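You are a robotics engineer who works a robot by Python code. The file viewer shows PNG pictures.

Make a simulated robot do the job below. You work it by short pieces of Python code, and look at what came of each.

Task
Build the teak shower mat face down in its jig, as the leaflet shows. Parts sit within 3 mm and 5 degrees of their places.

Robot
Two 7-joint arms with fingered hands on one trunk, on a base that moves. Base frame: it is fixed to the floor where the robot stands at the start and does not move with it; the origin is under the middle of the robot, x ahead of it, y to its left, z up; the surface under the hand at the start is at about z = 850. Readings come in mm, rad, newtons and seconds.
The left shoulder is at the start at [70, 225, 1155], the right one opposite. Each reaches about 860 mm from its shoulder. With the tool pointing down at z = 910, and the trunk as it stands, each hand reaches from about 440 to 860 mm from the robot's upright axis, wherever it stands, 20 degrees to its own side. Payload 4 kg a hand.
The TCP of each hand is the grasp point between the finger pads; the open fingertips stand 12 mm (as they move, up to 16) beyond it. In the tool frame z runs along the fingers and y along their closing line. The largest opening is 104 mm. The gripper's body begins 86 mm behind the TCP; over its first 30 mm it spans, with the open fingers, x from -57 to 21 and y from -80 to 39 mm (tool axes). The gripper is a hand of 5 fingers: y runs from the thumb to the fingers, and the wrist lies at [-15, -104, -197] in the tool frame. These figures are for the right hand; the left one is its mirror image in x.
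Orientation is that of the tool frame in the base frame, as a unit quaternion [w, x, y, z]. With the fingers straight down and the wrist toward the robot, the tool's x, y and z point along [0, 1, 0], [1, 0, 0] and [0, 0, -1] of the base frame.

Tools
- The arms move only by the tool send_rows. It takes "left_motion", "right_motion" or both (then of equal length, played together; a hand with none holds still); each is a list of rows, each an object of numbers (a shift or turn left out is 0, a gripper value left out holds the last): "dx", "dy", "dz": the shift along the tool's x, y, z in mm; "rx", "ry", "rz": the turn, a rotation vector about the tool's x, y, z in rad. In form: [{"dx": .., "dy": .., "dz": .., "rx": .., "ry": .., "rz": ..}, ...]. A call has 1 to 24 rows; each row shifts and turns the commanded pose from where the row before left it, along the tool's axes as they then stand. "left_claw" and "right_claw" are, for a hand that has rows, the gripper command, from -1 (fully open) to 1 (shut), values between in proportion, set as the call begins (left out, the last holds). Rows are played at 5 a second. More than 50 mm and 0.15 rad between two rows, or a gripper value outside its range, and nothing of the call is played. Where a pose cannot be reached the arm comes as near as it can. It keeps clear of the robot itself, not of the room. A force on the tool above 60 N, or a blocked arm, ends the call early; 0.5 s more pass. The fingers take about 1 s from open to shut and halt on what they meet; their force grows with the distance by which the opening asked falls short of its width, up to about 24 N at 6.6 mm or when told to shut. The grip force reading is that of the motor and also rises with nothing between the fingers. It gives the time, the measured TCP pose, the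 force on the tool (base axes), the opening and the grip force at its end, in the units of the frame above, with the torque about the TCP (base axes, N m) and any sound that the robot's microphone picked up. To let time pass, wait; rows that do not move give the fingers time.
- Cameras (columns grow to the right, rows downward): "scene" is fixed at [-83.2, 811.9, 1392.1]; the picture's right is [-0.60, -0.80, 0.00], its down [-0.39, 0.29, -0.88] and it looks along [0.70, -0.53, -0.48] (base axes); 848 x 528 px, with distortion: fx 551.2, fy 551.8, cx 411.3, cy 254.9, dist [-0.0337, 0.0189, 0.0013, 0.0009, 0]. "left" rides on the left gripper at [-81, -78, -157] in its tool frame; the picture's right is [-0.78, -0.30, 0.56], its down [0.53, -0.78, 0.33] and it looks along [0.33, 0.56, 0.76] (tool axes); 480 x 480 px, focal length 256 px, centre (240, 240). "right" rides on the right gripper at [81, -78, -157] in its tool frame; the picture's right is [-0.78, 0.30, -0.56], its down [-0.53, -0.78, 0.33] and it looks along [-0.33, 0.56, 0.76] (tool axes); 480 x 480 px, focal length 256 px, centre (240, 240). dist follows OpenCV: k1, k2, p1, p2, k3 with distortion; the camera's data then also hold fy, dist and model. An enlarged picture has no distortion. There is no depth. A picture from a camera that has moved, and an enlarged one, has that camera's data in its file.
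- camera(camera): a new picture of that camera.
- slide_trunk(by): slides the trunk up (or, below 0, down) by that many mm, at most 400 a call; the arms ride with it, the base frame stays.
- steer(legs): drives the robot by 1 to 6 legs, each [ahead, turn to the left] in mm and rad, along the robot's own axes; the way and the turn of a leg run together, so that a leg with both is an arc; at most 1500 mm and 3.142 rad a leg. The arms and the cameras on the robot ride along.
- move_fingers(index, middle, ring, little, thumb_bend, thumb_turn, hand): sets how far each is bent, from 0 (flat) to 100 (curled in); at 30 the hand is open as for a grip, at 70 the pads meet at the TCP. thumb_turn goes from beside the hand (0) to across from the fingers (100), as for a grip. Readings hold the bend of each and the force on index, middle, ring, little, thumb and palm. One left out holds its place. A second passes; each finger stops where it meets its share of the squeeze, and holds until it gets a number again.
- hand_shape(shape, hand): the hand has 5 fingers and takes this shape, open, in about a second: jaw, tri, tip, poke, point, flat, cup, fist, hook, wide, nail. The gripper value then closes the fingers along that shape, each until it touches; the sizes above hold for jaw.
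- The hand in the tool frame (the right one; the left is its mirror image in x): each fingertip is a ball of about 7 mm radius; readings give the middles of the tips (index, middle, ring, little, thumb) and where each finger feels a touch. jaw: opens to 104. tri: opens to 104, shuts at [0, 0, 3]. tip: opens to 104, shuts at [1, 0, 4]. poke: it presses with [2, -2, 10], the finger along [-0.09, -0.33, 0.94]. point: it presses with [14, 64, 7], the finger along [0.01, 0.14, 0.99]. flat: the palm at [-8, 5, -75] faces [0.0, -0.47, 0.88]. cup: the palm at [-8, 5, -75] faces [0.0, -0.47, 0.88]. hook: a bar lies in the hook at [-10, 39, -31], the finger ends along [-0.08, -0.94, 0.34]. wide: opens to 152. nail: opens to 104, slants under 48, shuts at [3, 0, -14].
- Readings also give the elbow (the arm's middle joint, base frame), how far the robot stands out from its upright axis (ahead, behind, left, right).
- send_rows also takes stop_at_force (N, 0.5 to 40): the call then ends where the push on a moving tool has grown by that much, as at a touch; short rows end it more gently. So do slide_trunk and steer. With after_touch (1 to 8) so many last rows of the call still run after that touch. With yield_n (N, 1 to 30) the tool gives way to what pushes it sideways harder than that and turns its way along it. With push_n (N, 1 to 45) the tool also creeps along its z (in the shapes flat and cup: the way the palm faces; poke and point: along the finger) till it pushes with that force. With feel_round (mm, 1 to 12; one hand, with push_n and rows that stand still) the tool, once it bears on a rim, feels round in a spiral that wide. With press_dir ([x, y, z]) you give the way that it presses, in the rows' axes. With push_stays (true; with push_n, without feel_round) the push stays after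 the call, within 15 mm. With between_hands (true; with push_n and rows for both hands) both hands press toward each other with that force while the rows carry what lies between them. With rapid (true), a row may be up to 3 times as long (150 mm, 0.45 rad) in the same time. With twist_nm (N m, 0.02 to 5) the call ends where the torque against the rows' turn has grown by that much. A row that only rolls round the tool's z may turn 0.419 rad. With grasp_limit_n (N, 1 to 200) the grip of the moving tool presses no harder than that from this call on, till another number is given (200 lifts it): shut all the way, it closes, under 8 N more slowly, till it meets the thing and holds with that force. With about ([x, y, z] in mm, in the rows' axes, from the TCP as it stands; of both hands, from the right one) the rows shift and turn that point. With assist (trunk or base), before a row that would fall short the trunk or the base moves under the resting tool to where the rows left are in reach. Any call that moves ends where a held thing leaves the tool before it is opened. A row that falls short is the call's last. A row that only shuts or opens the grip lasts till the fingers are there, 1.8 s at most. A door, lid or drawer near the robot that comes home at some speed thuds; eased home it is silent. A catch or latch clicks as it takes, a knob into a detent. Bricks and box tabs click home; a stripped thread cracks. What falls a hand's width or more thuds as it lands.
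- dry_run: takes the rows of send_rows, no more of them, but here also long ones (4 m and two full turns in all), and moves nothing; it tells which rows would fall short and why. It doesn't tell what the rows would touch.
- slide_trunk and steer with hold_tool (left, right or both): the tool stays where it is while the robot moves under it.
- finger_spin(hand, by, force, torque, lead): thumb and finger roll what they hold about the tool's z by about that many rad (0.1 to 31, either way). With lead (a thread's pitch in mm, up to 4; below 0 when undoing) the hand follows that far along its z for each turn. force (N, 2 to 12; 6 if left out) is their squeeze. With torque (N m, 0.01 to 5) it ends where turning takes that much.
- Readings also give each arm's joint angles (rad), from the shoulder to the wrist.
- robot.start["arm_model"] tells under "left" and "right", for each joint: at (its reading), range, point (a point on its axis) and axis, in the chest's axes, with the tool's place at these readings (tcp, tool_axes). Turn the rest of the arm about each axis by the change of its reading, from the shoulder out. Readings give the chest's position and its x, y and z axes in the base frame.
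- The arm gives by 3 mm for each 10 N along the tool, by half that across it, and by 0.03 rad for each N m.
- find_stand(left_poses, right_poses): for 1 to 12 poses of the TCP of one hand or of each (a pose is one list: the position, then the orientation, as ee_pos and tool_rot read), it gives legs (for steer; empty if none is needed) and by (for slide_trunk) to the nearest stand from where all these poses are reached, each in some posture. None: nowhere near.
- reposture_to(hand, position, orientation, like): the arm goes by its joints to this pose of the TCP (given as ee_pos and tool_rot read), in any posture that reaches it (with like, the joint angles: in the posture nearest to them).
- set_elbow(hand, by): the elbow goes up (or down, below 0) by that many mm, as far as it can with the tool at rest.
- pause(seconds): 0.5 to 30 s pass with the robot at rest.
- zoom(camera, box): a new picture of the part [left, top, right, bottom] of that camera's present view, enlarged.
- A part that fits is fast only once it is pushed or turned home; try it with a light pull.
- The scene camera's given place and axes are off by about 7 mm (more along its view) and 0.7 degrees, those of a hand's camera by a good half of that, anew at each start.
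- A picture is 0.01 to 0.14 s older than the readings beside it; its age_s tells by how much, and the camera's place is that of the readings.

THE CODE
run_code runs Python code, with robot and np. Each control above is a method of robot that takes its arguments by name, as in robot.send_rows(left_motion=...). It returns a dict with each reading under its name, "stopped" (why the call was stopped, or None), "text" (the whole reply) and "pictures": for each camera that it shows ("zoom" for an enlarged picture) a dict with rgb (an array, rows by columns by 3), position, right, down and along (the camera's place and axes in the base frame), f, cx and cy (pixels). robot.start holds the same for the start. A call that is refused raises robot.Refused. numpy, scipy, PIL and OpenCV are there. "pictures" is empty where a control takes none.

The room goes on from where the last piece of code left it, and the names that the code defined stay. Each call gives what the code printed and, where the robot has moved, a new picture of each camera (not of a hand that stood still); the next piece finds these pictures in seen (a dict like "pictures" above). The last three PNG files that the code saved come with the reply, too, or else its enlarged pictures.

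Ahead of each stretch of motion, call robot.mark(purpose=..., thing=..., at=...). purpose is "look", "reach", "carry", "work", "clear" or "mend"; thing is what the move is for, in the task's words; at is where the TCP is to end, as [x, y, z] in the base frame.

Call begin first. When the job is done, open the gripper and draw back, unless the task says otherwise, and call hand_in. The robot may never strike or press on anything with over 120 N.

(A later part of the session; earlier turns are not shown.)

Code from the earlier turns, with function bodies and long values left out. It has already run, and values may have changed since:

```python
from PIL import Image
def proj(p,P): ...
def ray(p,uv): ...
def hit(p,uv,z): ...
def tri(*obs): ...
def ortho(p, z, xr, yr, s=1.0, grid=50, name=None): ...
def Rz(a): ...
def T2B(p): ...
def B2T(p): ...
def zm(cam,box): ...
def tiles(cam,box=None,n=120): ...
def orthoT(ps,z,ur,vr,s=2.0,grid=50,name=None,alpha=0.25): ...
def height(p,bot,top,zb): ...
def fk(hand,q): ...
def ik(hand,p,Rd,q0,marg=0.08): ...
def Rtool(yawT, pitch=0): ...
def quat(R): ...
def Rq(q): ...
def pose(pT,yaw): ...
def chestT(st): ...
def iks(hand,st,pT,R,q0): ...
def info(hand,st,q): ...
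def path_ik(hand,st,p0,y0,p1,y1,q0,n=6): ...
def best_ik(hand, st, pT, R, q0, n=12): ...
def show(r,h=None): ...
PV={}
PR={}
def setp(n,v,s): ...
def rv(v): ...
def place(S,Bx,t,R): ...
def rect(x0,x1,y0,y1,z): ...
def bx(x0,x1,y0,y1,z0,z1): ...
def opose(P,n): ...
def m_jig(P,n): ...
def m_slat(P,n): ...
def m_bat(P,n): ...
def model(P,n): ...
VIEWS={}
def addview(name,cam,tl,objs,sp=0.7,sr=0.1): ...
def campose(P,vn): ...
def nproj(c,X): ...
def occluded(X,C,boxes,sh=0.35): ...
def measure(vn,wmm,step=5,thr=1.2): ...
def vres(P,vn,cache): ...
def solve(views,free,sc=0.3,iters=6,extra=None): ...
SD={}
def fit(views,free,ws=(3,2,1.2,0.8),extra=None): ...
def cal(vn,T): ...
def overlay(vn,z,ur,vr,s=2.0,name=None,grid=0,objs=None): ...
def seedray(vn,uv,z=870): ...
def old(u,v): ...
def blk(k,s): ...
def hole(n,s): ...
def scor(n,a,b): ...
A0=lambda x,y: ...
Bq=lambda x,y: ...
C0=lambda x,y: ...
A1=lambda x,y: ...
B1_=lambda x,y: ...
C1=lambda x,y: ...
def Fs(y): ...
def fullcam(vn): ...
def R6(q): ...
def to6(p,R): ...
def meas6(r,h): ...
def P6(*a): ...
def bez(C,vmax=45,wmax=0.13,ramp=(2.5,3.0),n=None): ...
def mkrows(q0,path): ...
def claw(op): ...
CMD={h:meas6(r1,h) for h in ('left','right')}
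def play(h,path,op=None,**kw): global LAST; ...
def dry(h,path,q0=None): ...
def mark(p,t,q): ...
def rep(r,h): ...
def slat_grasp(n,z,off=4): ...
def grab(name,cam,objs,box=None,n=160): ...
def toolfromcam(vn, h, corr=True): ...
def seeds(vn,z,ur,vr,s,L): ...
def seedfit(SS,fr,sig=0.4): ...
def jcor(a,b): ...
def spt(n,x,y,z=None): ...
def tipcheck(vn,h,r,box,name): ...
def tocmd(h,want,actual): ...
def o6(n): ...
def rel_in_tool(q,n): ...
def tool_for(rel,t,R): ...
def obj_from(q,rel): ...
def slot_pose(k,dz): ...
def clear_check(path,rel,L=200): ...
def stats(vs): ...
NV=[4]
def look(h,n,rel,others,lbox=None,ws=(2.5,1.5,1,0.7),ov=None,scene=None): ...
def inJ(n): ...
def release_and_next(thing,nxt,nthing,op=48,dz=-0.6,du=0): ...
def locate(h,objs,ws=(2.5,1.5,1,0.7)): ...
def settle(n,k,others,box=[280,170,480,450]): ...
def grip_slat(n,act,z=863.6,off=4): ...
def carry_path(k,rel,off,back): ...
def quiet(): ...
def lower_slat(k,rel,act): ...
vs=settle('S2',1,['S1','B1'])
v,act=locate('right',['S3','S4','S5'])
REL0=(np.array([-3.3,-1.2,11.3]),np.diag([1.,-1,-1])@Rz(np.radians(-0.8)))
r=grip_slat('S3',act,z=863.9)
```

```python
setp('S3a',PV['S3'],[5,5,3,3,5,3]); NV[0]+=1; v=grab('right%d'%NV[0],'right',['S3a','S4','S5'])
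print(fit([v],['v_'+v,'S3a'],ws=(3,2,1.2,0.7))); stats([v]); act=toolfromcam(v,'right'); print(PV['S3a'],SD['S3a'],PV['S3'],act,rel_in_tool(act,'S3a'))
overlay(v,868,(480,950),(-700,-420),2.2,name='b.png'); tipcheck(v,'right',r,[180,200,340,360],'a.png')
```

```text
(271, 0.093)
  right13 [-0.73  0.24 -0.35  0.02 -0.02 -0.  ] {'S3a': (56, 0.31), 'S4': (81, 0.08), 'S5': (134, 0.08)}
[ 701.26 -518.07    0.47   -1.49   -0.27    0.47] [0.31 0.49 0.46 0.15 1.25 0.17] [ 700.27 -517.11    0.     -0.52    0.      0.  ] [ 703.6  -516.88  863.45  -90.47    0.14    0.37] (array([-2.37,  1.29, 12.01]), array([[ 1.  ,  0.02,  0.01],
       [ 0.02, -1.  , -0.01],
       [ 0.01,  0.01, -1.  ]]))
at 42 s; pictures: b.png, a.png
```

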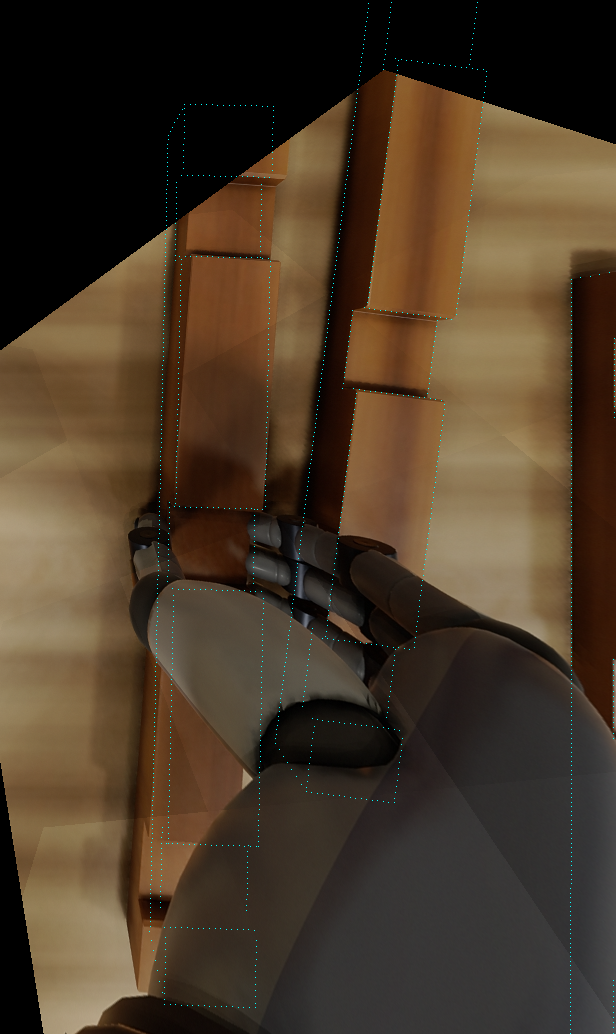

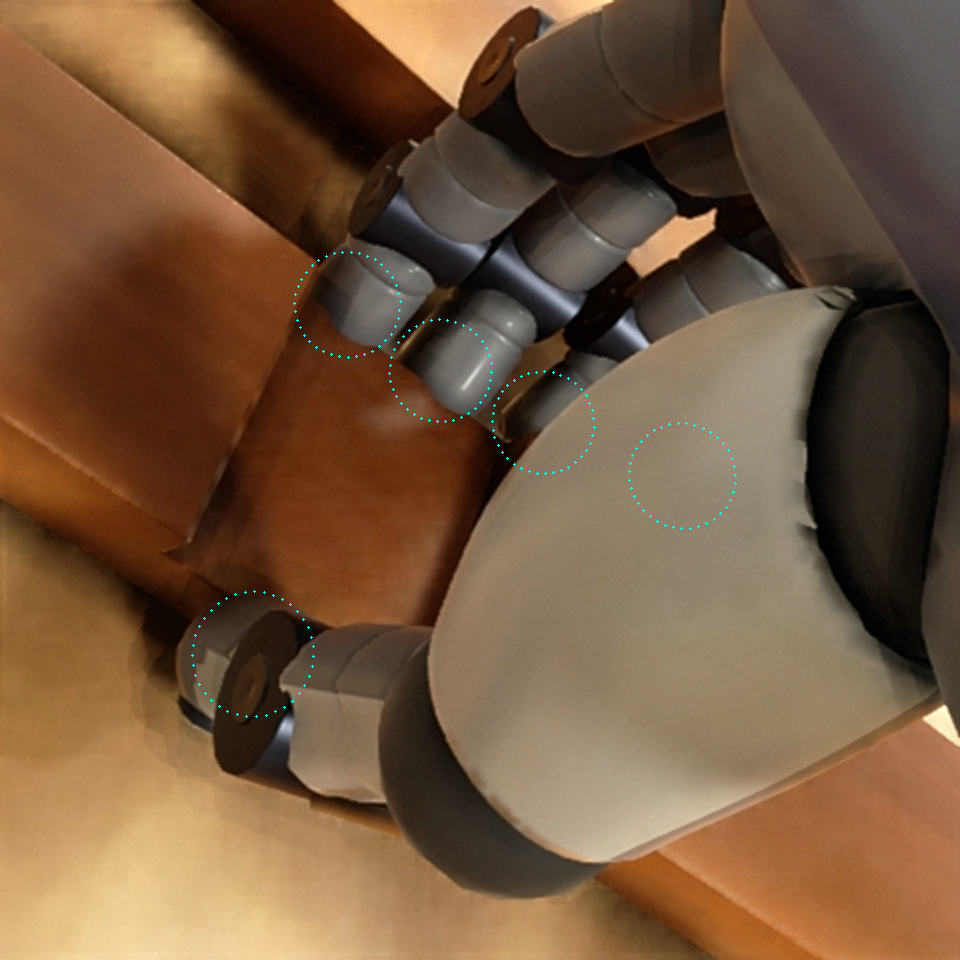

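```python
def multistart(vs,n,offs,ws=(2.5,1.2,0.7)):
    base=PV[n].copy(); keep={v:VIEWS[v]['objs'] for v in vs}; res=[]
    for v in vs: VIEWS[v]['objs']=[n]
    for o in offs:
        PV[n]=base+P6(*o); PR[n][0][:]=PV[n]
        try:
            fit(vs,[n],ws=ws); sc=sum(float((VIEWS[v]['M'][n][:,7]*np.exp(-(vres(PV,v,{})[n]/0.25)**2)).sum()) for v in vs if n in VIEWS[v]['M'])
            res.append((sc,PV[n].copy()))
        except Exception as ex: pass
    for v in vs: VIEWS[v]['objs']=keep[v]
    res.sort(key=lambda t:-t[0]); PV[n]=res[0][1].copy(); PR[n][0][:]=PV[n]; print('multistart',[round(t[0]) for t in res],PV[n])
PV['S3a']=PV['S3']+P6(0,1,0.3)
multistart([v],'S3a',[(0,0,0,y) for y in (-2,-3,-4,-5)])
print(fit([v],['v_'+v,'S3a'],ws=(1.2,0.7))); stats([v]); act=toolfromcam(v,'right'); rel=rel_in_tool(act,'S3a'); print(PV['S3a'],rel)
overlay(v,868,(480,950),(-700,-420),2.2,name='b.png')
path=carry_path(2,rel,P6(0.5,-1.5,-0.5,-0.1),(60,0,560,-400,-60,600))
```

```text
multistart [75, 74, 33, 21] [ 701.19 -515.93    0.47   -4.17   -0.     -0.03]
(334, 0.083)
  right13 [-0.73  0.23 -0.34  0.03 -0.02 -0.  ] {'S3a': (119, 0.1), 'S4': (81, 0.08), 'S5': (134, 0.08)}
[ 701.19 -515.93    0.46   -4.17    0.02   -0.04] (array([-2.45, -0.85, 12.04]), array([[ 1.  ,  0.06,  0.  ],
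       [ 0.06, -1.  , -0.01],
       [ 0.  ,  0.01, -1.  ]]))
leaflet clearance 33 min u 426
[[ 704.  704.  702.  692.  666.  646.  632.  621.  613.  606.  601.  598.  595.  594.  593.  594.  595.  596.  596.  596.]
 [-517. -517. -517. -513. -492. -464. -436. -408. -378. -349. -318. -287. -256. -223. -189. -154. -117.  -91.  -81.  -80.]
 [ 863.  869.  886.  912.  932.  938.  940.  940.  940.  939.  938.  937.  936.  935.  933.  930.  923.  913.  899.  894.]
 [ -91.  -91.  -91.  -90.  -84.  -78.  -71.  -64.  -57.  -50.  -43.  -37.  -30.  -23.  -16.   -9.   -2.    2.    3.    3.]]
at 42 s; pictures: b.png
```

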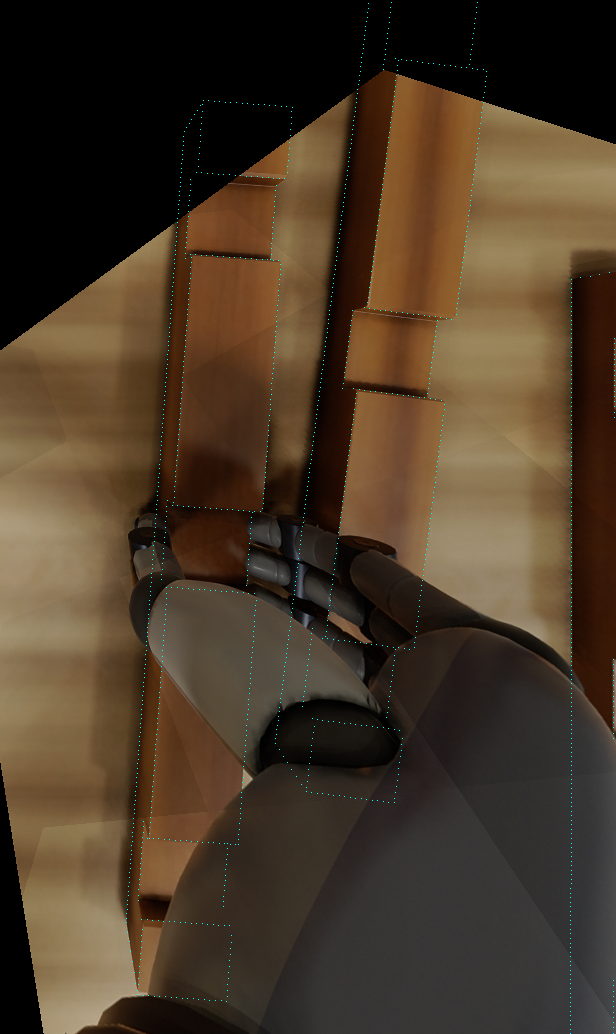

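```python
def look(h,n,rel,others,lbox=None,ws=(1.5,1,0.7),ms=True,scene=None):
    NV[0]+=1; k=NV[0]; nn=n+'_%d'%k; vs=[grab(h+str(k),h,['J',nn]+others)]
    setp(nn,obj_from(toolfromcam(vs[0],h),rel),[3,3,3,2,2,2]); pred=PV[nn].copy()
    oh='left' if h=='right' else 'right'
    if lbox: vs.append(grab(oh+str(k),oh,['J',nn]+others,lbox,120))
    fr=['v_'+v for v in vs]+[nn]
    if scene: vs.append(grab('scene'+str(k),'scene',['J',nn]+others,scene,100))
    if ms:
        fit(vs,fr[:-1],ws=(2.5,1.5))
        multistart(vs,nn,[(0,0,0,y,0,p) for y in (-1.2,0,1.2) for p in (-1,1)],ws=(3,1.5,0.7))
    print(fit(vs,fr,ws=ws)); stats(vs); act=toolfromcam(vs[0],h)
    print('pred',pred,'\nfit ',PV[nn],SD[nn],'\ninJ',inJ(nn),'\ntool',act,'cmd',CMD[h])
    return nn,vs,act,rel_in_tool(act,nn)
mark('carry','third slat',tool_for(rel,*slot_pose(2,0)))
r=play('right',path); rep(r,'right')
```

```text
right cmd [596.07 -80.06 893.83   3.42   0.     0.  ] 
   meas [598.18 -80.47 895.2    3.48   0.1    0.06] F [ 0.68 -0.19 -1.5 ] M [-0.02 -0.04  0.02] 
   open 31.8 ff [11.8, 7.5, 3.7, 0.0, 22.8, 0.0] tips [[4.5, 24.2, 4.4], [-10.9, 24.5, 3.5], [-26.9, 25.1, 0.0], [-43.2, 21.4, -11.9], [-0.5, -24.9, 3.5]] t 46.0 None
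    right joints allow a turn about the tool's z of: [5.236, -1.047]
at 46 s; pictures: scene, right
```

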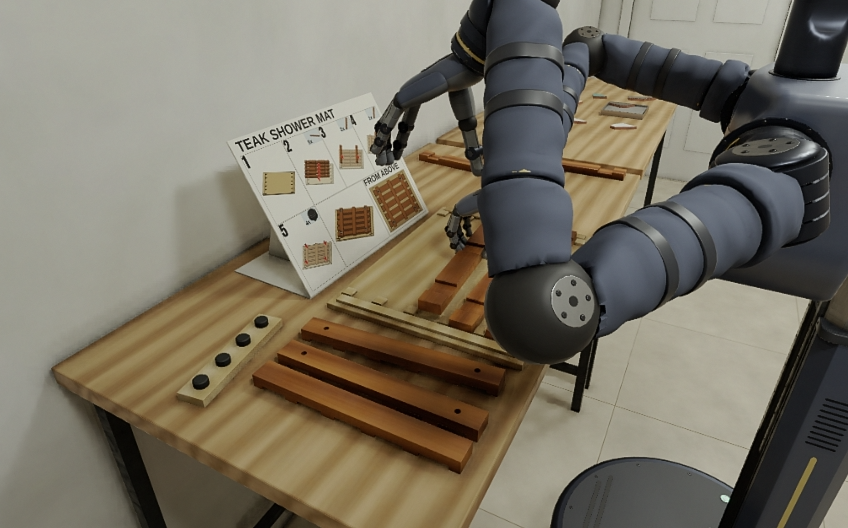

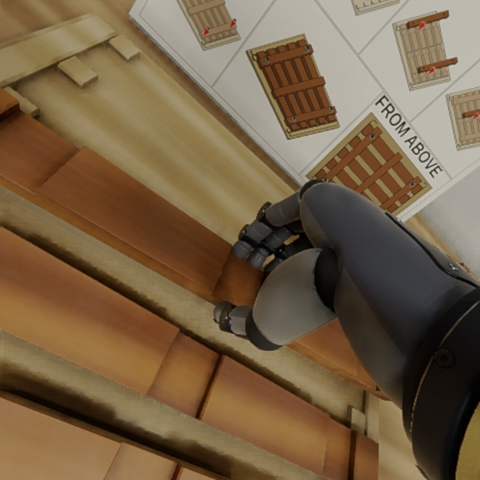

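```python
LB=[280,150,480,450]
nn,vs,act,rel=look('right','S3',rel,['S1','S2','B1'],LB)
overlay(vs[0],880,(450,800),(-330,180),1.8,name='a.png');overlay(vs[1],880,(480,680),(-60,180),3,name='b.png');
```

```text
multistart [54, 39, 30, 26, 25, 23] [597.23 -83.54  32.21  91.95  -1.     0.67]
(834, 0.071)
  right14 [ 0.73  1.12 -0.5   0.05  0.    0.07] {'J': (122, 0.09), 'S3_14': (108, 0.06), 'S1': (31, 0.13), 'S2': (110, 0.1)}
  left14 [ 0.26 -0.54  0.61 -0.08 -0.09  0.07] {'J': (199, 0.06), 'S3_14': (81, 0.05), 'S1': (46, 0.07), 'S2': (67, 0.06), 'B1': (70, 0.07)}
pred [597.64 -83.98  32.05  89.82  -0.3   -0.05] 
fit  [598.46 -83.48  31.69  92.8   -0.35   0.52] [0.18 0.13 0.35 0.06 0.38 0.15] 
inJ [ 3.68 -2.43 31.69 92.98 -0.35  0.52] 
tool [599.17 -80.16 894.49   3.59   0.17   0.05] cmd [596.07 -80.06 893.83   3.42   0.     0.  ]
at 46 s; pictures: a.png, b.png
```

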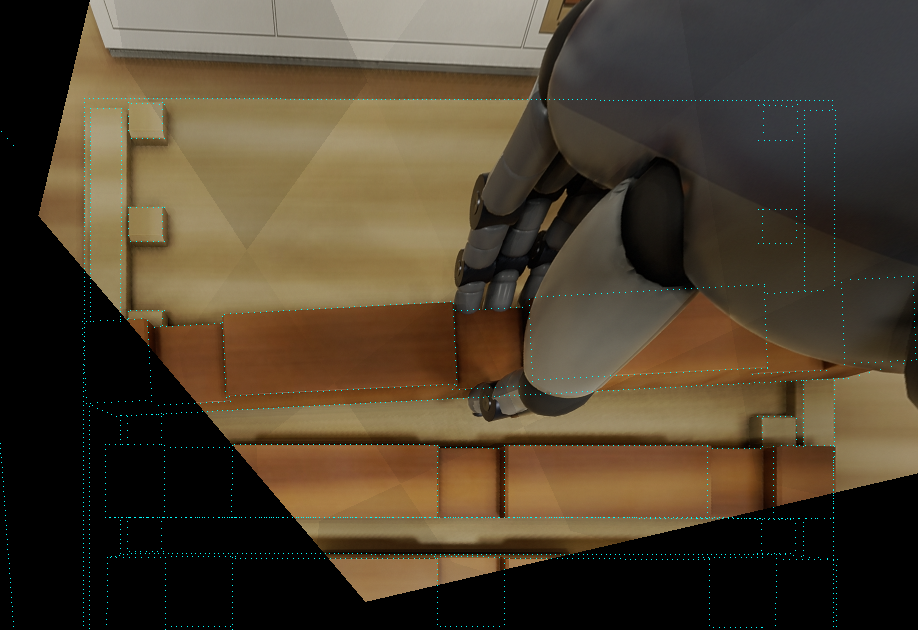

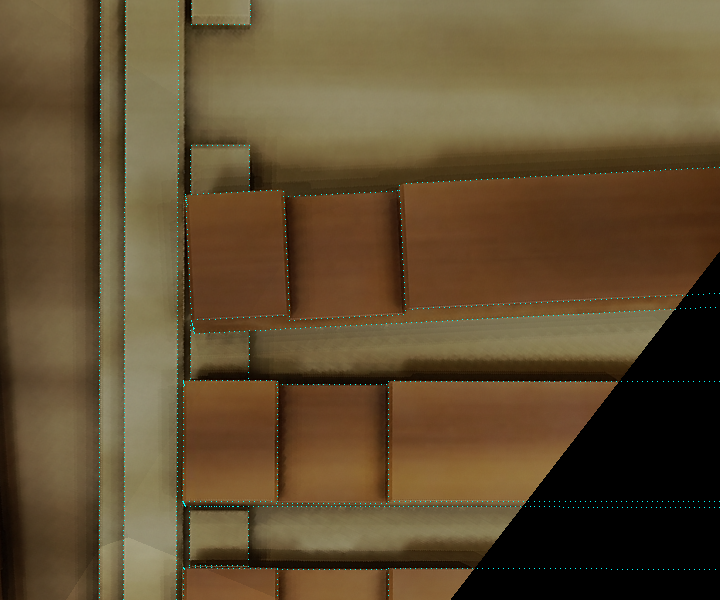

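```python
def slot_pose(k,dz,dv=-0.3):
    t,R=o6('J'); return t+R@[(k-2)*PV['jigd'][9],dv,PV['jigd'][2]+dz], R@Rz(np.pi/2)
def lower_slat(k,rel,act,n1=4):
    a1=tocmd('right',tool_for(rel,*slot_pose(k,9.5)),act); a2=tocmd('right',tool_for(rel,*slot_pose(k,-0.8)),act)
    c0=CMD['right'].copy(); m=a1.copy(); m[2]=c0[2]-2
    path=bez([c0,m,m,a1],n=n1,ramp=(1,1))+bez([a1,a2],n=3,ramp=(0.5,1))
    r=play('right',path,stop_at_force=9); rep(r,'right')
    if r['stopped']: CMD['right'][2]=c0[2]+(meas6(r,'right')[2]-act[2])
    return r
r=lower_slat(2,rel,act)
nn,vs,act,rel=look('right','S3',rel,['S1','S2','B1'],LB,ws=(2.5,1.5,1,0.7),ms=False); quiet()
```

```text
STOPPED stopped in row 7 (right hand): the force on the tool changed by as much as was asked; the commanded pose now lies on the row's line, as far along as the tool got
right cmd [592.64 -78.07 872.7    0.44   0.52   0.35] 
   meas [591.17 -75.58 877.4    0.65   0.74   0.34] F [-0.9   0.18  2.  ] M [0.02 0.01 0.05] 
   open 31.9 ff [12.3, 8.0, 2.9, 0.0, 22.7, 0.0] tips [[7.4, 24.3, 4.4], [-10.9, 24.5, 3.5], [-28.0, 25.3, 0.3], [-43.2, 21.4, -11.9], [-0.5, -24.9, 3.5]] t 48.2 stopped in row 7 (right hand): the force on the tool changed by as much as was asked; the commanded pose now lies on the row's line, as far along as the tool got
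    right joints allow a turn about the tool's z of: [4.887, -1.047]
    stopped in row 7 (right hand): the force on the tool changed by as much as was asked; the commanded pose now lies on the row's line, as far along as the tool got
(828, 0.078)
  right15 [ 1.75 -0.64 -0.81 -0.02  0.06 -0.04] {'J': (98, 0.12), 'S3_15': (106, 0.06), 'S1': (35, 0.07), 'S2': (127, 0.15)}
  left15 [ 0.16 -0.54  0.45 -0.08 -0.09  0.06] {'J': (194, 0.06), 'S3_15': (84, 0.05), 'S1': (47, 0.06), 'S2': (67, 0.07), 'B1': (70, 0.07)}
pred [590.44 -77.08  16.25  90.    -0.21   0.07] 
fit  [591.81 -77.43  15.77  90.52  -0.24  -0.63] [0.16 0.12 0.31 0.06 0.37 0.14] 
inJ [-2.99  3.6  15.77 90.7  -0.24 -0.63] 
tool [592.87 -74.64 878.21   0.75   0.61   0.25] cmd [592.64 -78.07 876.74   0.44   0.52   0.35]
at 48 s; pictures: scene, right, q.png
```

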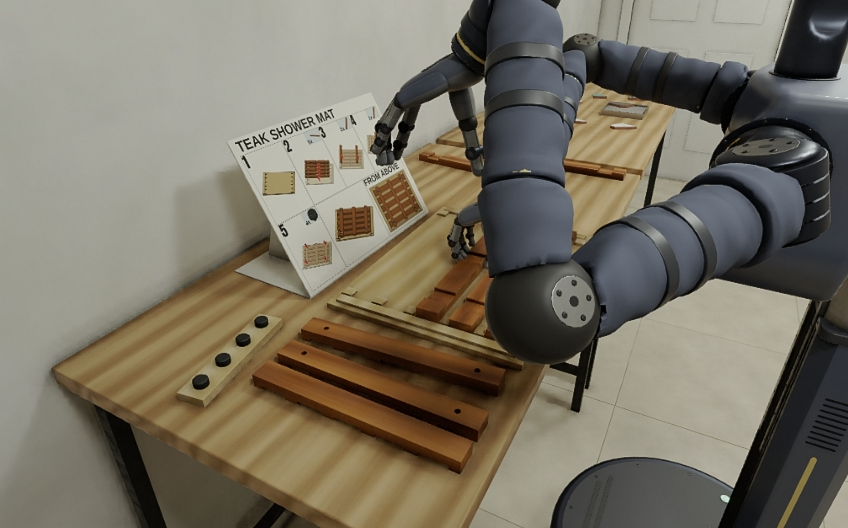

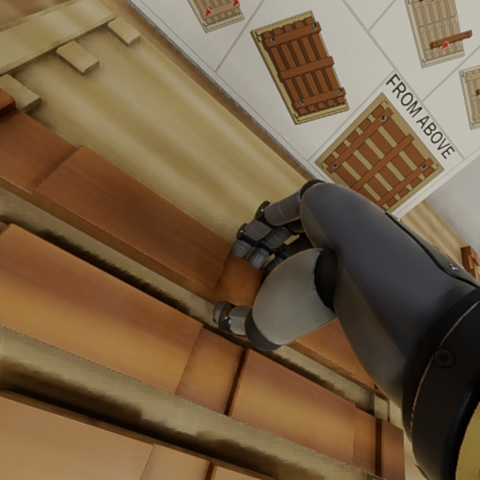

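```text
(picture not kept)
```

```python
rel=(rel[0],rel[1]@rv(np.radians([0,0.5,0])))
a1=tocmd('right',tool_for(rel,*slot_pose(2,6.5)),act); a2=tocmd('right',tool_for(rel,*slot_pose(2,-0.5)),act); c0=CMD['right'].copy(); print(c0,a1,a2)
m=c0*0.6+a1*0.4; m[2]=a1[2]
mark('mend','third slat',tool_for(rel,*slot_pose(2,0)))
r=play('right',[m,a1]+bez([a1,a2],n=3,ramp=(0.5,1)),stop_at_force=9); rep(r,'right')
if r['stopped']: CMD['right'][2]=c0[2]+(meas6(r,'right')[2]-act[2])
nn,vs,act,rel=look('right','S3',rel,['S1','S2','B1'],LB,ws=(2.5,1.5,1,0.7),ms=False); quiet()
```

```text
[592.64 -78.07 876.74   0.44   0.52   0.35] [595.7  -81.97 878.79  -0.26   0.39   0.58] [595.7  -81.97 871.79  -0.26   0.39   0.58]
right cmd [595.7  -81.97 871.79  -0.26   0.39   0.58] 
   meas [594.83 -79.63 875.3   -0.02   0.39   0.66] F [ 0.69  0.57 -0.1 ] M [-0.02 -0.05  0.12] 
   open 32.0 ff [12.1, 8.1, 2.8, 0.2, 22.0, 0.0] tips [[5.9, 24.0, 4.2], [-10.1, 24.3, 2.8], [-28.0, 25.3, 0.3], [-43.2, 21.4, -11.9], [-0.2, -24.7, 3.3]] t 49.6 None
    right joints allow a turn about the tool's z of: [4.887, -1.047]
(791, 0.075)
  right16 [ 1.29  1.1  -1.04  0.07  0.11 -0.07] {'J': (82, 0.13), 'S3_16': (108, 0.04), 'S1': (30, 0.14), 'S2': (103, 0.15)}
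  left16 [ 0.14 -0.52  0.48 -0.07 -0.09  0.07] {'J': (203, 0.06), 'S3_16': (82, 0.05), 'S1': (46, 0.07), 'S2': (67, 0.07), 'B1': (70, 0.08)}
pred [593.63 -83.19  13.94  89.92   0.11   0.16] 
fit  [594.72 -81.82  12.2   89.67  -0.19   0.18] [0.16 0.13 0.31 0.06 0.37 0.14] 
inJ [-0.08 -0.78 12.2  89.86 -0.19  0.18] 
tool [595.68 -79.14 875.06   0.08   0.39   0.7 ] cmd [595.7  -81.97 871.79  -0.26   0.39   0.58]
at 50 s; pictures: scene, right, q.png
```

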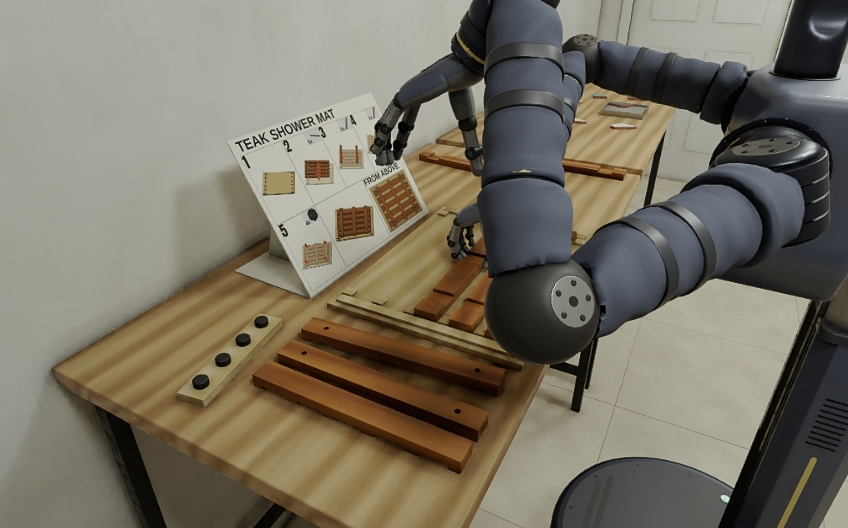

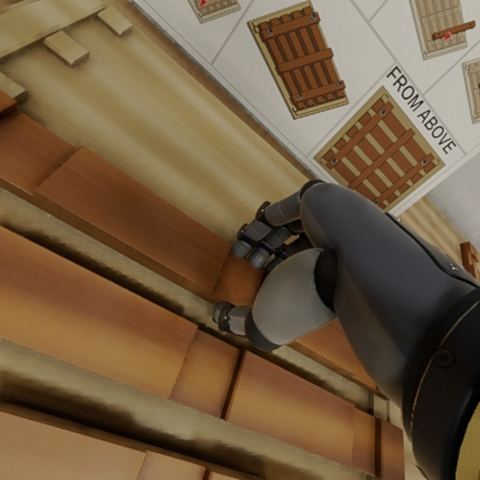

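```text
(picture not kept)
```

```python
CMD['right'][2]=874.3
def next_path(c,nxt):
    g=slat_grasp(nxt,890); g[3]-=0.15; up=c+P6(0,0,70); up[4:]=0
    return bez([c,c+P6(0,0,50),up,P6((c[0]+g[0])/2,(c[1]+g[1])/2,945,g[3]*0.6),g+P6(0,0,60),g+P6(0,0,30),g],vmax=42,wmax=0.13,ramp=(2.5,4))
p=next_path(CMD['right'],'S4'); dry('right',p+[slat_grasp('S4',863)])
```

```text
19 every row is in reach
right fingertips at the last pose, as now bent (base frame): [[981.0, -246.0, 859.0], [965.0, -251.0, 860.0], [949.0, -257.0, 863.0], [934.0, -259.0, 875.0], [961.0, -201.0, 860.0]]
at 50 s; pictures: scene
```

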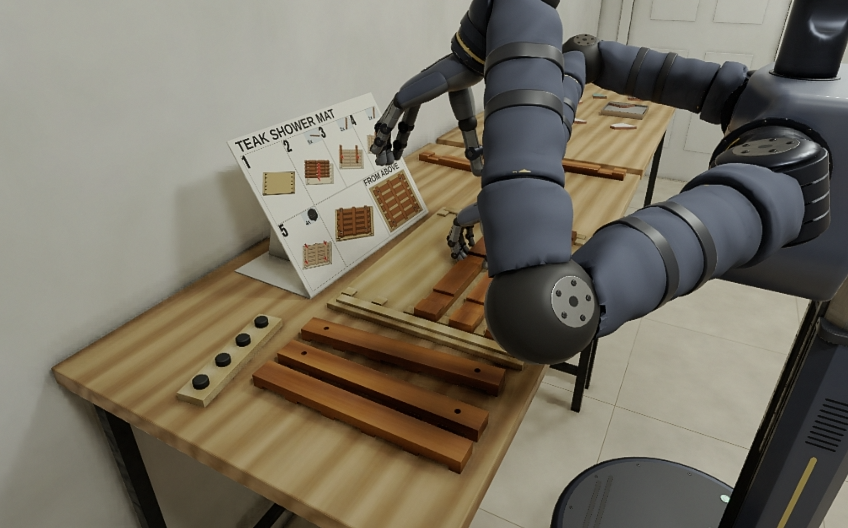

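```python
def release_and_next(thing,nxt,nthing,op=44):
    c=CMD['right'].copy(); mark('clear',thing,c+P6(0,0,40))
    r=play('right',[c+P6(0.3,0,0.3),c+P6(0.5,0,1.0)],op=op); rep(r,'right')
    mark('reach',nthing,slat_grasp(nxt,864))
    r=play('right',next_path(CMD['right'],nxt)); rep(r,'right'); return r
r=release_and_next('third slat','S4','fourth slat'); print(r['right_joint angles'],r['chest position'])
vs=settle('S3',2,['S1','S2','B1'],LB)
v,act=locate('right',['S4','S5']); quiet()
```

```text
right cmd [596.2  -81.97 875.3   -0.26   0.39   0.58] 
   meas [595.45 -81.44 875.4   -0.11   0.36   0.92] F [ 0.23 -0.21 -0.1 ] M [0.02 0.05 0.02] 
   open 45.4 ff [0.0, 0.1, 0.1, 0.0, 0.0, 0.0] tips [[5.9, 28.6, 3.9], [-11.0, 29.7, 3.4], [-27.8, 30.1, 0.2], [-43.4, 31.0, -12.0], [0.0, -29.7, 2.4]] t 50.8 None
    right joints allow a turn about the tool's z of: [4.887, -1.047]
right cmd [ 793.24 -602.33  890.    -97.36    0.      0.  ] 
   meas [ 792.6  -600.7   891.    -97.42   -0.21    0.15] F [ 1.09  0.72 -0.6 ] M [-0.02  0.02  0.  ] 
   open 45.3 ff [0.0, 0.0, 0.0, 0.1, 0.0, 0.0] tips [[5.9, 28.6, 3.9], [-11.0, 29.4, 3.6], [-27.8, 30.1, 0.2], [-43.4, 31.0, -12.0], [0.0, -29.7, 2.4]] t 54.8 None
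    right joints allow a turn about the tool's z of: [0.0, -1.571]
[1.567, 0.419, -2.026, 0.475, -1.798, 1.489, -1.346] [156.8, -74.9, 1153.7]
(1003, 0.065)
  left17 [ 0.18 -0.58  0.61 -0.07 -0.09  0.06] {'J': (202, 0.07), 'S3': (83, 0.05), 'S1': (47, 0.07), 'S2': (67, 0.07), 'B1': (70, 0.07)}
  scene17 None {'J': (261, 0.06), 'S3': (118, 0.07), 'S1': (18, 0.05), 'S2': (58, 0.18), 'B1': (79, 0.05)}
S3 inJ [-0.31 -0.74 12.28 89.96 -0.22 -0.1 ] [0.19 0.18 0.24 0.07 0.31 0.1 ]
(207, 0.085)
  right18 [-0.95  0.18 -0.05  0.04  0.05 -0.08] {'S4': (136, 0.09), 'S5': (71, 0.08)}
tool [ 792.76 -600.79  890.03  -97.4    -0.33    0.06] raw [ 793.95 -601.2   890.05  -97.31   -0.28    0.03] cmd [ 793.24 -602.33  890.    -97.36    0.      0.  ]
at 55 s; pictures: scene, right, q.png
```

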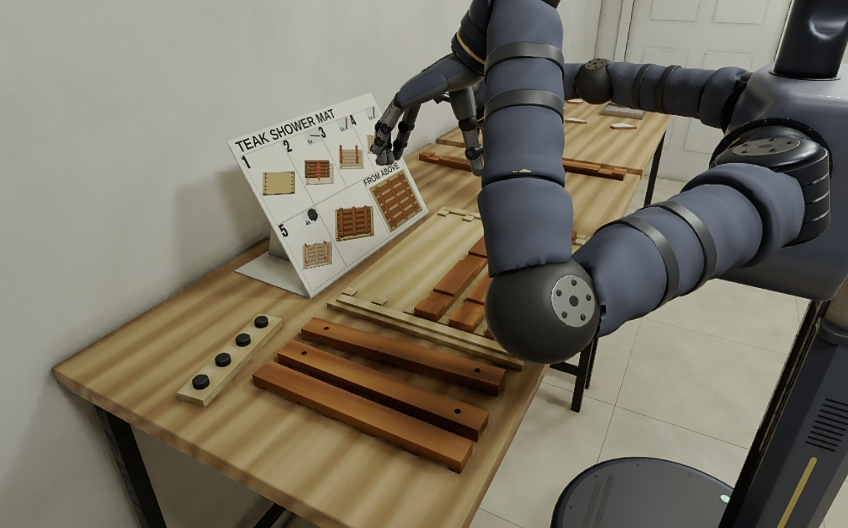

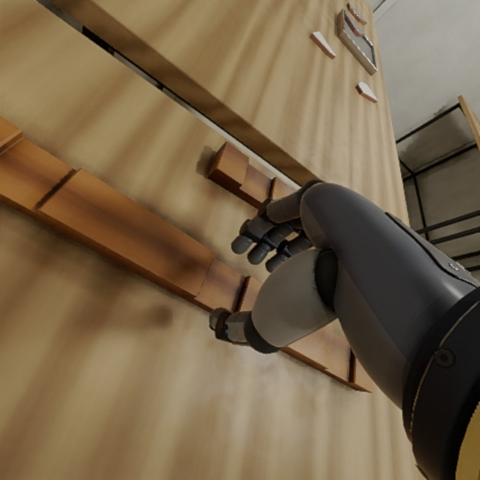

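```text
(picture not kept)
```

```python
def grip_slat(n,act,z=863.9,off=4):
    g=tocmd('right',slat_grasp(n,z,off),act); c=CMD['right']; m=g.copy(); m[2]=c[2]-4
    r=play('right',bez([c,m,g],n=4,ramp=(1,2)),op=51)
    if r['stopped'] or r['right_contact_force'][2]>4: rep(r,'right'); return r
    r=play('right',[CMD['right']]*2,op=0); rep(r,'right'); return r
def carry_path2(k,rel,off,mids,dz=14):
    c0=CMD['right']; want=tool_for(rel,*slot_pose(k,dz))+off; want[4:]=0
    path=bez([c0,c0+P6(0,0,90)]+mids+[want+P6(0,0,55),want+P6(0,0,50),want],vmax=42,wmax=0.12,ramp=(3.5,5))
    clear_check([c0]+path,rel); return path
r=grip_slat('S4',act)
path=carry_path2(3,REL0,P6(1.0,-2.0,-0.8,-0.1),[P6(730,-590,950,-90),P6(640,-500,930,-40),P6(635,-250,930,0)])
dry('right',path)
```

```text
right cmd [ 793.71 -603.87  863.87  -97.18    0.33   -0.06] 
   meas [ 792.48 -603.17  863.3   -97.19    0.45   -0.07] F [0.47 0.56 1.5 ] M [-0.05 -0.01  0.12] 
   open 34.6 ff [10.7, 5.6, 3.2, 0.0, 19.7, 0.0] tips [[4.5, 24.3, 3.8], [-11.5, 24.7, 3.7], [-28.5, 25.3, 0.3], [-42.1, 22.6, -12.7], [-0.4, -24.9, 3.0]] t 57.2 None
    right joints allow a turn about the tool's z of: [0.0, -1.571]
leaflet clearance 5 min u 515
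[[ 794.  794.  791.  779.  758.  741.  727.  714.  703.  692.  683.  675.  668.  662.  658.  655.  654.  654.  656.  658.  659.  659.  659.]
 [-604. -604. -603. -597. -580. -561. -540. -516. -490. -462. -432. -399. -363. -324. -282. -241. -199. -158. -120.  -93.  -81.  -80.  -80.]
 [ 864.  870.  887.  913.  929.  934.  936.  937.  938.  938.  937.  937.  936.  936.  935.  934.  933.  932.  928.  920.  903.  891.  887.]
 [ -97.  -97.  -97.  -94.  -87.  -80.  -74.  -67.  -60.  -53.  -46.  -39.  -33.  -26.  -19.  -14.   -9.   -5.   -2.    0.    1.    1.    1.]]
22 every row is in reach
right fingertips at the last pose, as now bent (base frame): [[653.0, 211.0, 882.0], [660.0, 196.0, 882.0], [667.0, 181.0, 886.0], [671.0, 167.0, 898.0], [610.0, 186.0, 883.0]]
at 57 s; pictures: scene, right
```

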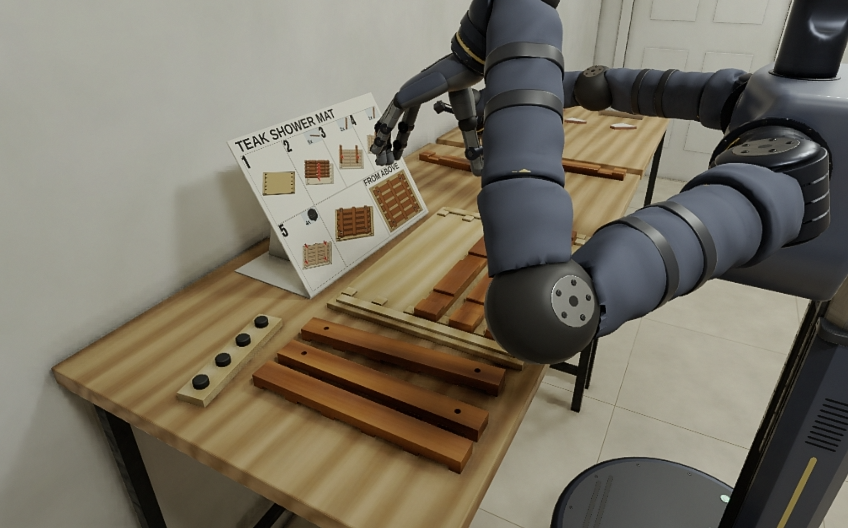

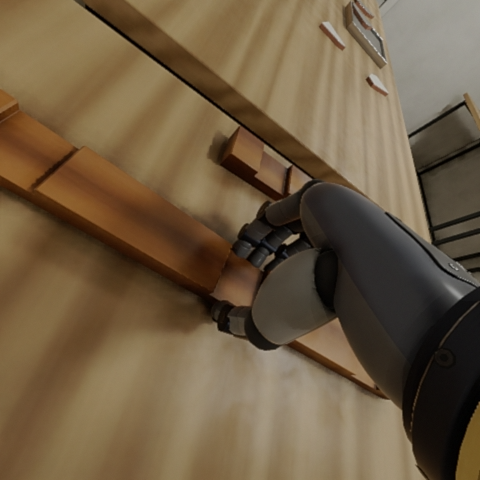

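```python
path=carry_path2(3,REL0,P6(1.0,-2.0,-0.8,-0.1),[P6(670,-600,950,-90),P6(585,-550,930,-30),P6(620,-270,930,0)])
```

```text
leaflet clearance 39 min u 484
[[ 794.  793.  790.  772.  742.  720.  701.  686.  673.  662.  653.  646.  641.  637.  636.  637.  639.  642.  647.  652.  657.  659.  659.  659.]
 [-604. -604. -604. -601. -591. -578. -561. -543. -521. -497. -469. -439. -404. -364. -323. -281. -240. -199. -157. -121.  -93.  -81.  -80.  -80.]
 [ 864.  870.  887.  911.  927.  933.  936.  937.  938.  938.  937.  937.  936.  936.  935.  935.  934.  933.  931.  927.  919.  903.  891.  887.]
 [ -97.  -97.  -97.  -94.  -88.  -81.  -74.  -67.  -61.  -54.  -47.  -40.  -33.  -27.  -20.  -15.  -10.   -6.   -3.   -1.    0.    1.    1.    1.]]
at 57 s; pictures: none, as the robot has not moved
```

```python
mark('carry','fourth slat',tool_for(REL0,*slot_pose(3,0)))
r=play('right',path); rep(r,'right')
```

```text
right cmd [658.96 -80.22 886.78   0.52   0.     0.  ] 
   meas [656.36 -80.2  886.2    0.55  -0.12   0.19] F [ 0.42  0.69 -2.  ] M [-0.02 -0.04  0.04] 
   open 31.5 ff [11.7, 6.6, 4.3, 0.0, 22.4, 0.0] tips [[7.1, 24.0, 4.2], [-11.8, 23.7, 4.1], [-27.9, 23.5, -0.5], [-41.5, 22.5, -11.7], [-0.4, -24.9, 3.0]] t 62.2 None
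    right joints allow a turn about the tool's z of: [1.745, -0.873]
at 62 s; pictures: scene, right
```

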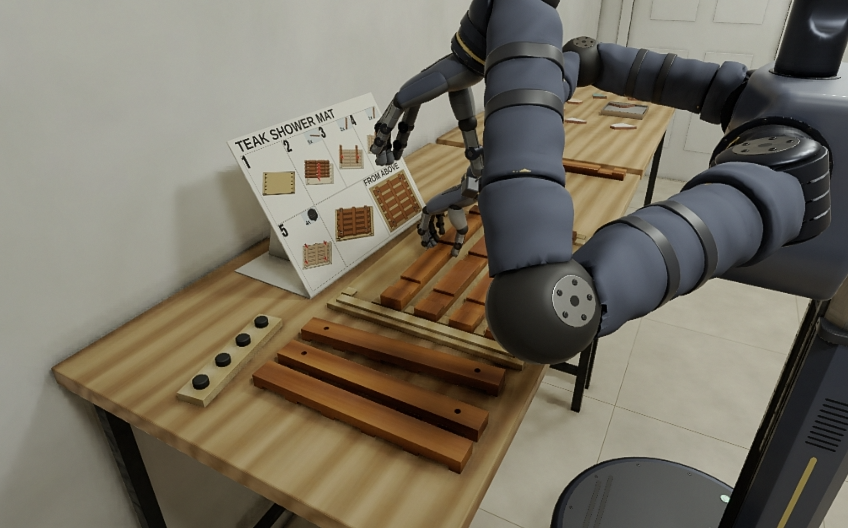

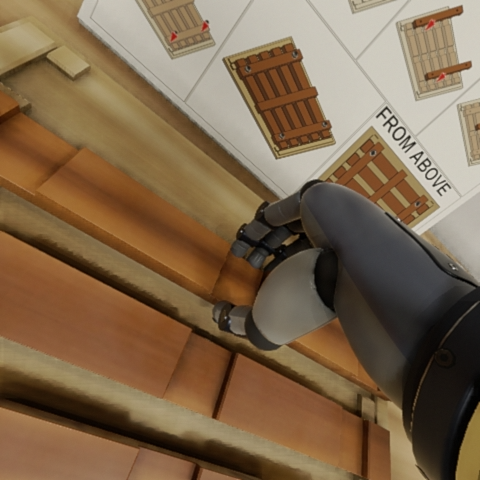

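```python
nn,vs,act,rel=look('right','S4',REL0,['S1','S2','S3','B1'],LB)
overlay(vs[1],880,(540,740),(-60,180),3,name='b.png');
```

```text
multistart [148, 148, 146, 142, 108, 50] [658.4  -81.34  22.07  89.86   0.2    1.07]
(888, 0.067)
  right19 [ 1.11  0.71 -1.58  0.11  0.03 -0.05] {'J': (77, 0.1), 'S4_19': (106, 0.05), 'S2': (33, 0.11), 'S3': (127, 0.1)}
  left19 [ 0.34 -0.58  0.47 -0.07 -0.08  0.06] {'J': (194, 0.07), 'S4_19': (87, 0.05), 'S1': (46, 0.07), 'S2': (67, 0.07), 'S3': (81, 0.06), 'B1': (70, 0.08)}
pred [656.75 -82.74  25.71  89.86  -0.05   0.27] 
fit  [658.43 -81.29  21.91  89.89   0.2    1.11] [0.17 0.12 0.29 0.06 0.35 0.12] 
inJ [63.64 -0.05 21.91 90.07  0.2   1.11] 
tool [658.85 -78.43 886.17   0.61  -0.16  -0.01] cmd [658.96 -80.22 886.78   0.52   0.     0.  ]
at 62 s; pictures: b.png
```

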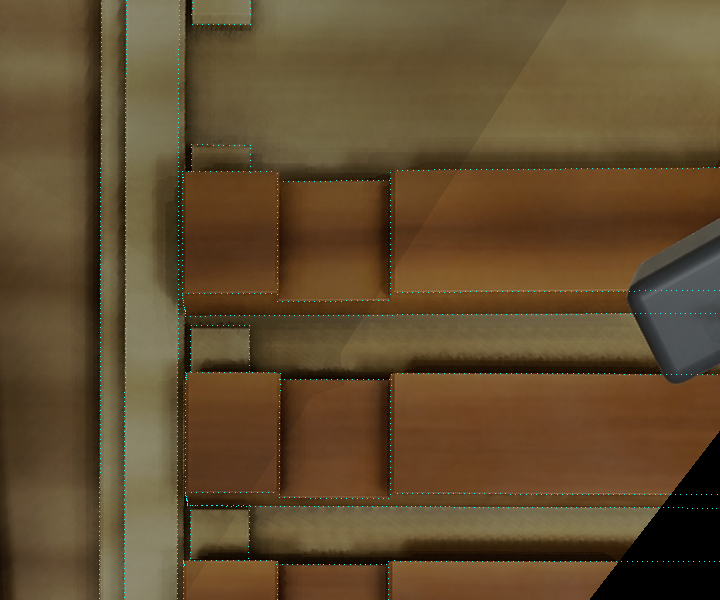

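```python
r=lower_slat(3,rel,act,n1=2)
nn,vs,act,rel=look('right','S4',rel,['S1','S2','S3','B1'],LB,ws=(2.5,1.5,1,0.7),ms=False); quiet()
```

```text
right cmd [657.29 -80.73 875.46   0.45   1.11  -0.22] 
   meas [657.01 -79.73 875.6    0.55   0.95  -0.21] F [-2.17 -1.66  1.7 ] M [-0.01 -0.04 -0.02] 
   open 31.3 ff [11.5, 6.6, 3.9, 0.1, 23.2, 0.0] tips [[7.1, 24.0, 4.2], [-11.8, 23.7, 4.1], [-27.9, 23.5, -0.5], [-41.5, 22.5, -11.7], [-0.4, -24.9, 3.0]] t 63.6 None
    right joints allow a turn about the tool's z of: [1.745, -0.873]
(876, 0.064)
  right20 [ 0.96  0.54 -0.28 -0.   -0.06 -0.01] {'J': (72, 0.07), 'S4_20': (105, 0.04), 'S2': (28, 0.05), 'S3': (120, 0.08)}
  left20 [ 0.25 -0.55  0.53 -0.06 -0.08  0.06] {'J': (199, 0.07), 'S4_20': (89, 0.06), 'S1': (47, 0.05), 'S2': (67, 0.08), 'S3': (79, 0.06), 'B1': (70, 0.07)}
pred [656.72 -81.8   11.43  89.88   0.01  -0.1 ] 
fit  [657.74 -81.26  11.37  89.9   -0.23  -0.16] [0.18 0.12 0.3  0.06 0.36 0.12] 
inJ [62.95 -0.02 11.37 90.08 -0.23 -0.16] 
tool [658.22 -78.7  875.56   0.59   1.05  -0.29] cmd [657.29 -80.73 875.46   0.45   1.11  -0.22]
at 64 s; pictures: scene, right, q.png
```

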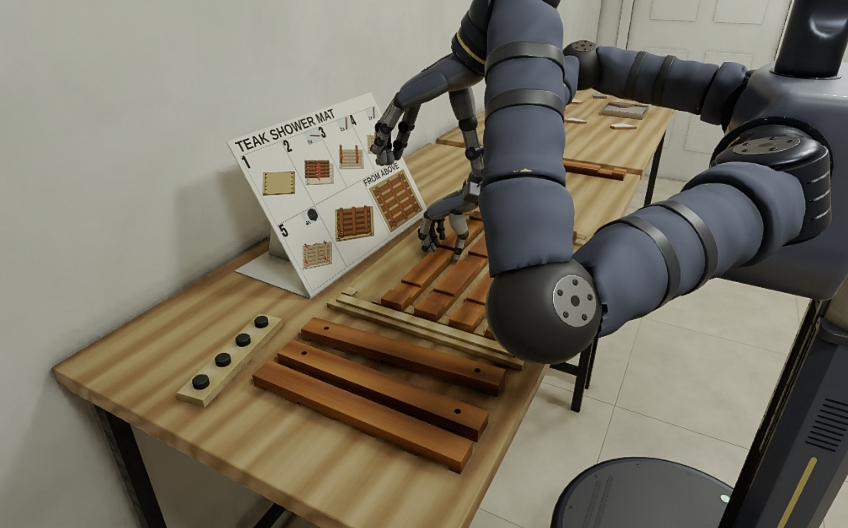

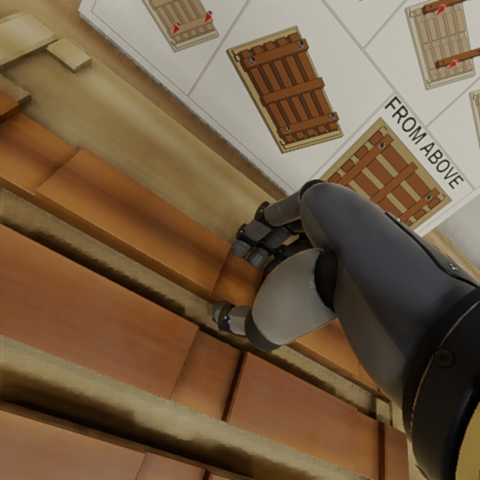

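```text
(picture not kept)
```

```python
for vn,nm in (('right18','a.png'),('right0','b.png')):
    print(campose(PV,vn)[0])
    orthoT([cal(vn,T) for T in VIEWS[vn]['tl']],851,(600,1000),(-950,-650),2,name=nm)
```

```text
[ 880.52 -530.34 1045.23]
[ 350.79 -218.44 1334.48]
at 64 s; pictures: a.png, b.png
```

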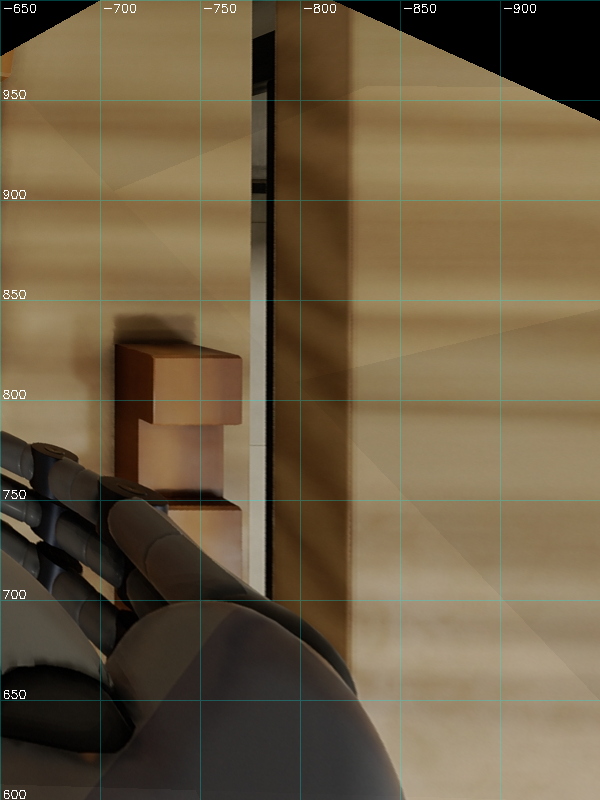

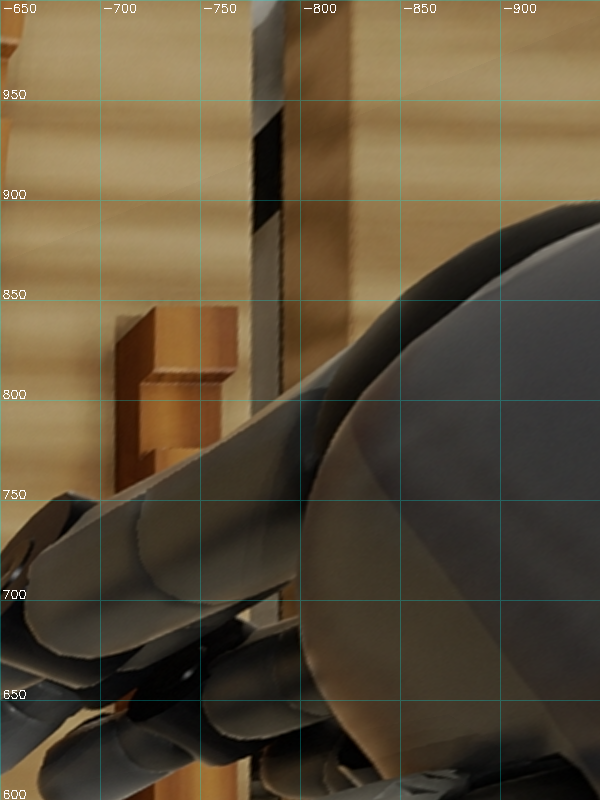

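```python
dry('right',next_path(CMD['right'],'S5'))
r=release_and_next('fourth slat','S5','fifth slat')
vs=settle('S4',3,['S1','S2','S3','B1'],LB)
v,act=locate('right',['S5']); quiet()
```

```text
20 every row is in reach
right fingertips at the last pose, as now bent (base frame): [[888.0, -424.0, 885.0], [872.0, -431.0, 885.0], [856.0, -438.0, 889.0], [843.0, -442.0, 901.0], [862.0, -382.0, 886.0]]
right cmd [657.79 -80.73 876.46   0.45   1.11  -0.22] 
   meas [656.86 -78.35 876.5    0.55   0.98  -0.05] F [ 0.9  -0.18 -0.7 ] M [-0.02  0.03 -0.02] 
   open 43.6 ff [0.0, 0.1, 0.0, 0.1, 0.1, 0.1] tips [[7.1, 29.1, 3.5], [-11.9, 29.4, 3.5], [-28.0, 30.1, -0.7], [-41.9, 30.8, -11.9], [-0.4, -30.8, 3.2]] t 65.0 None
    right joints allow a turn about the tool's z of: [1.745, -0.873]
right cmd [ 632.01 -726.62  890.    -90.24    0.      0.  ] 
   meas [ 631.51 -727.69  889.6   -89.97   -0.02   -0.11] F [-0.23  1.2   1.  ] M [0.03 0.02 0.  ] 
   open 43.4 ff [0.0, 0.0, 0.0, 0.0, 0.1, 0.1] tips [[7.1, 29.1, 3.5], [-11.9, 29.4, 3.5], [-28.0, 30.1, -0.7], [-41.9, 30.8, -11.9], [-0.4, -30.8, 3.2]] t 69.5 None
    right joints allow a turn about the tool's z of: [1.222, -1.396]
(1271, 0.068)
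  left21 [ 0.23 -0.56  0.57 -0.07 -0.09  0.06] {'J': (198, 0.08), 'S4': (115, 0.07), 'S1': (47, 0.08), 'S2': (67, 0.06), 'S3': (83, 0.06), 'B1': (70, 0.08)}
  scene21 None {'J': (247, 0.06), 'S4': (174, 0.07), 'S1': (13, 0.06), 'S2': (60, 0.15), 'S3': (118, 0.06), 'B1': (79, 0.05)}
S4 inJ [62.29  0.09 12.46 90.04 -0.21 -0.06] [0.15 0.15 0.16 0.05 0.25 0.06]
(139, 0.068)
  right22 [-1.24 -0.69 -0.49 -0.02  0.02 -0.03] {'S5': (139, 0.07)}
tool [ 631.46 -727.13  890.52  -89.95   -0.03   -0.13] raw [ 632.79 -726.41  890.96  -89.92   -0.01   -0.1 ] cmd [ 632.01 -726.62  890.    -90.24    0.      0.  ]
at 69 s; pictures: scene, right, q.png
```

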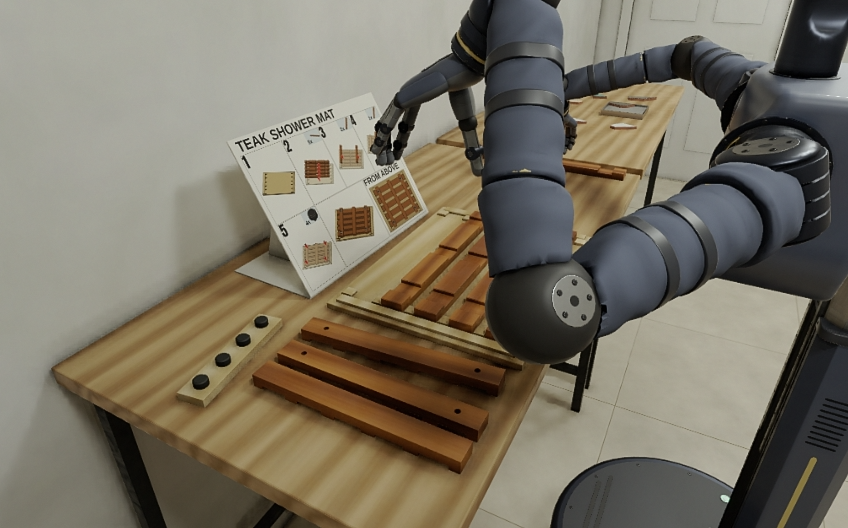

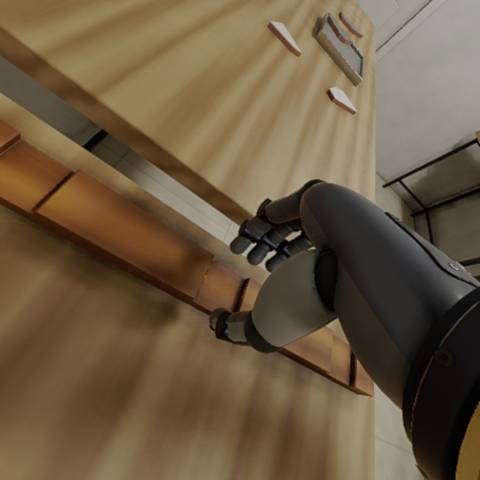

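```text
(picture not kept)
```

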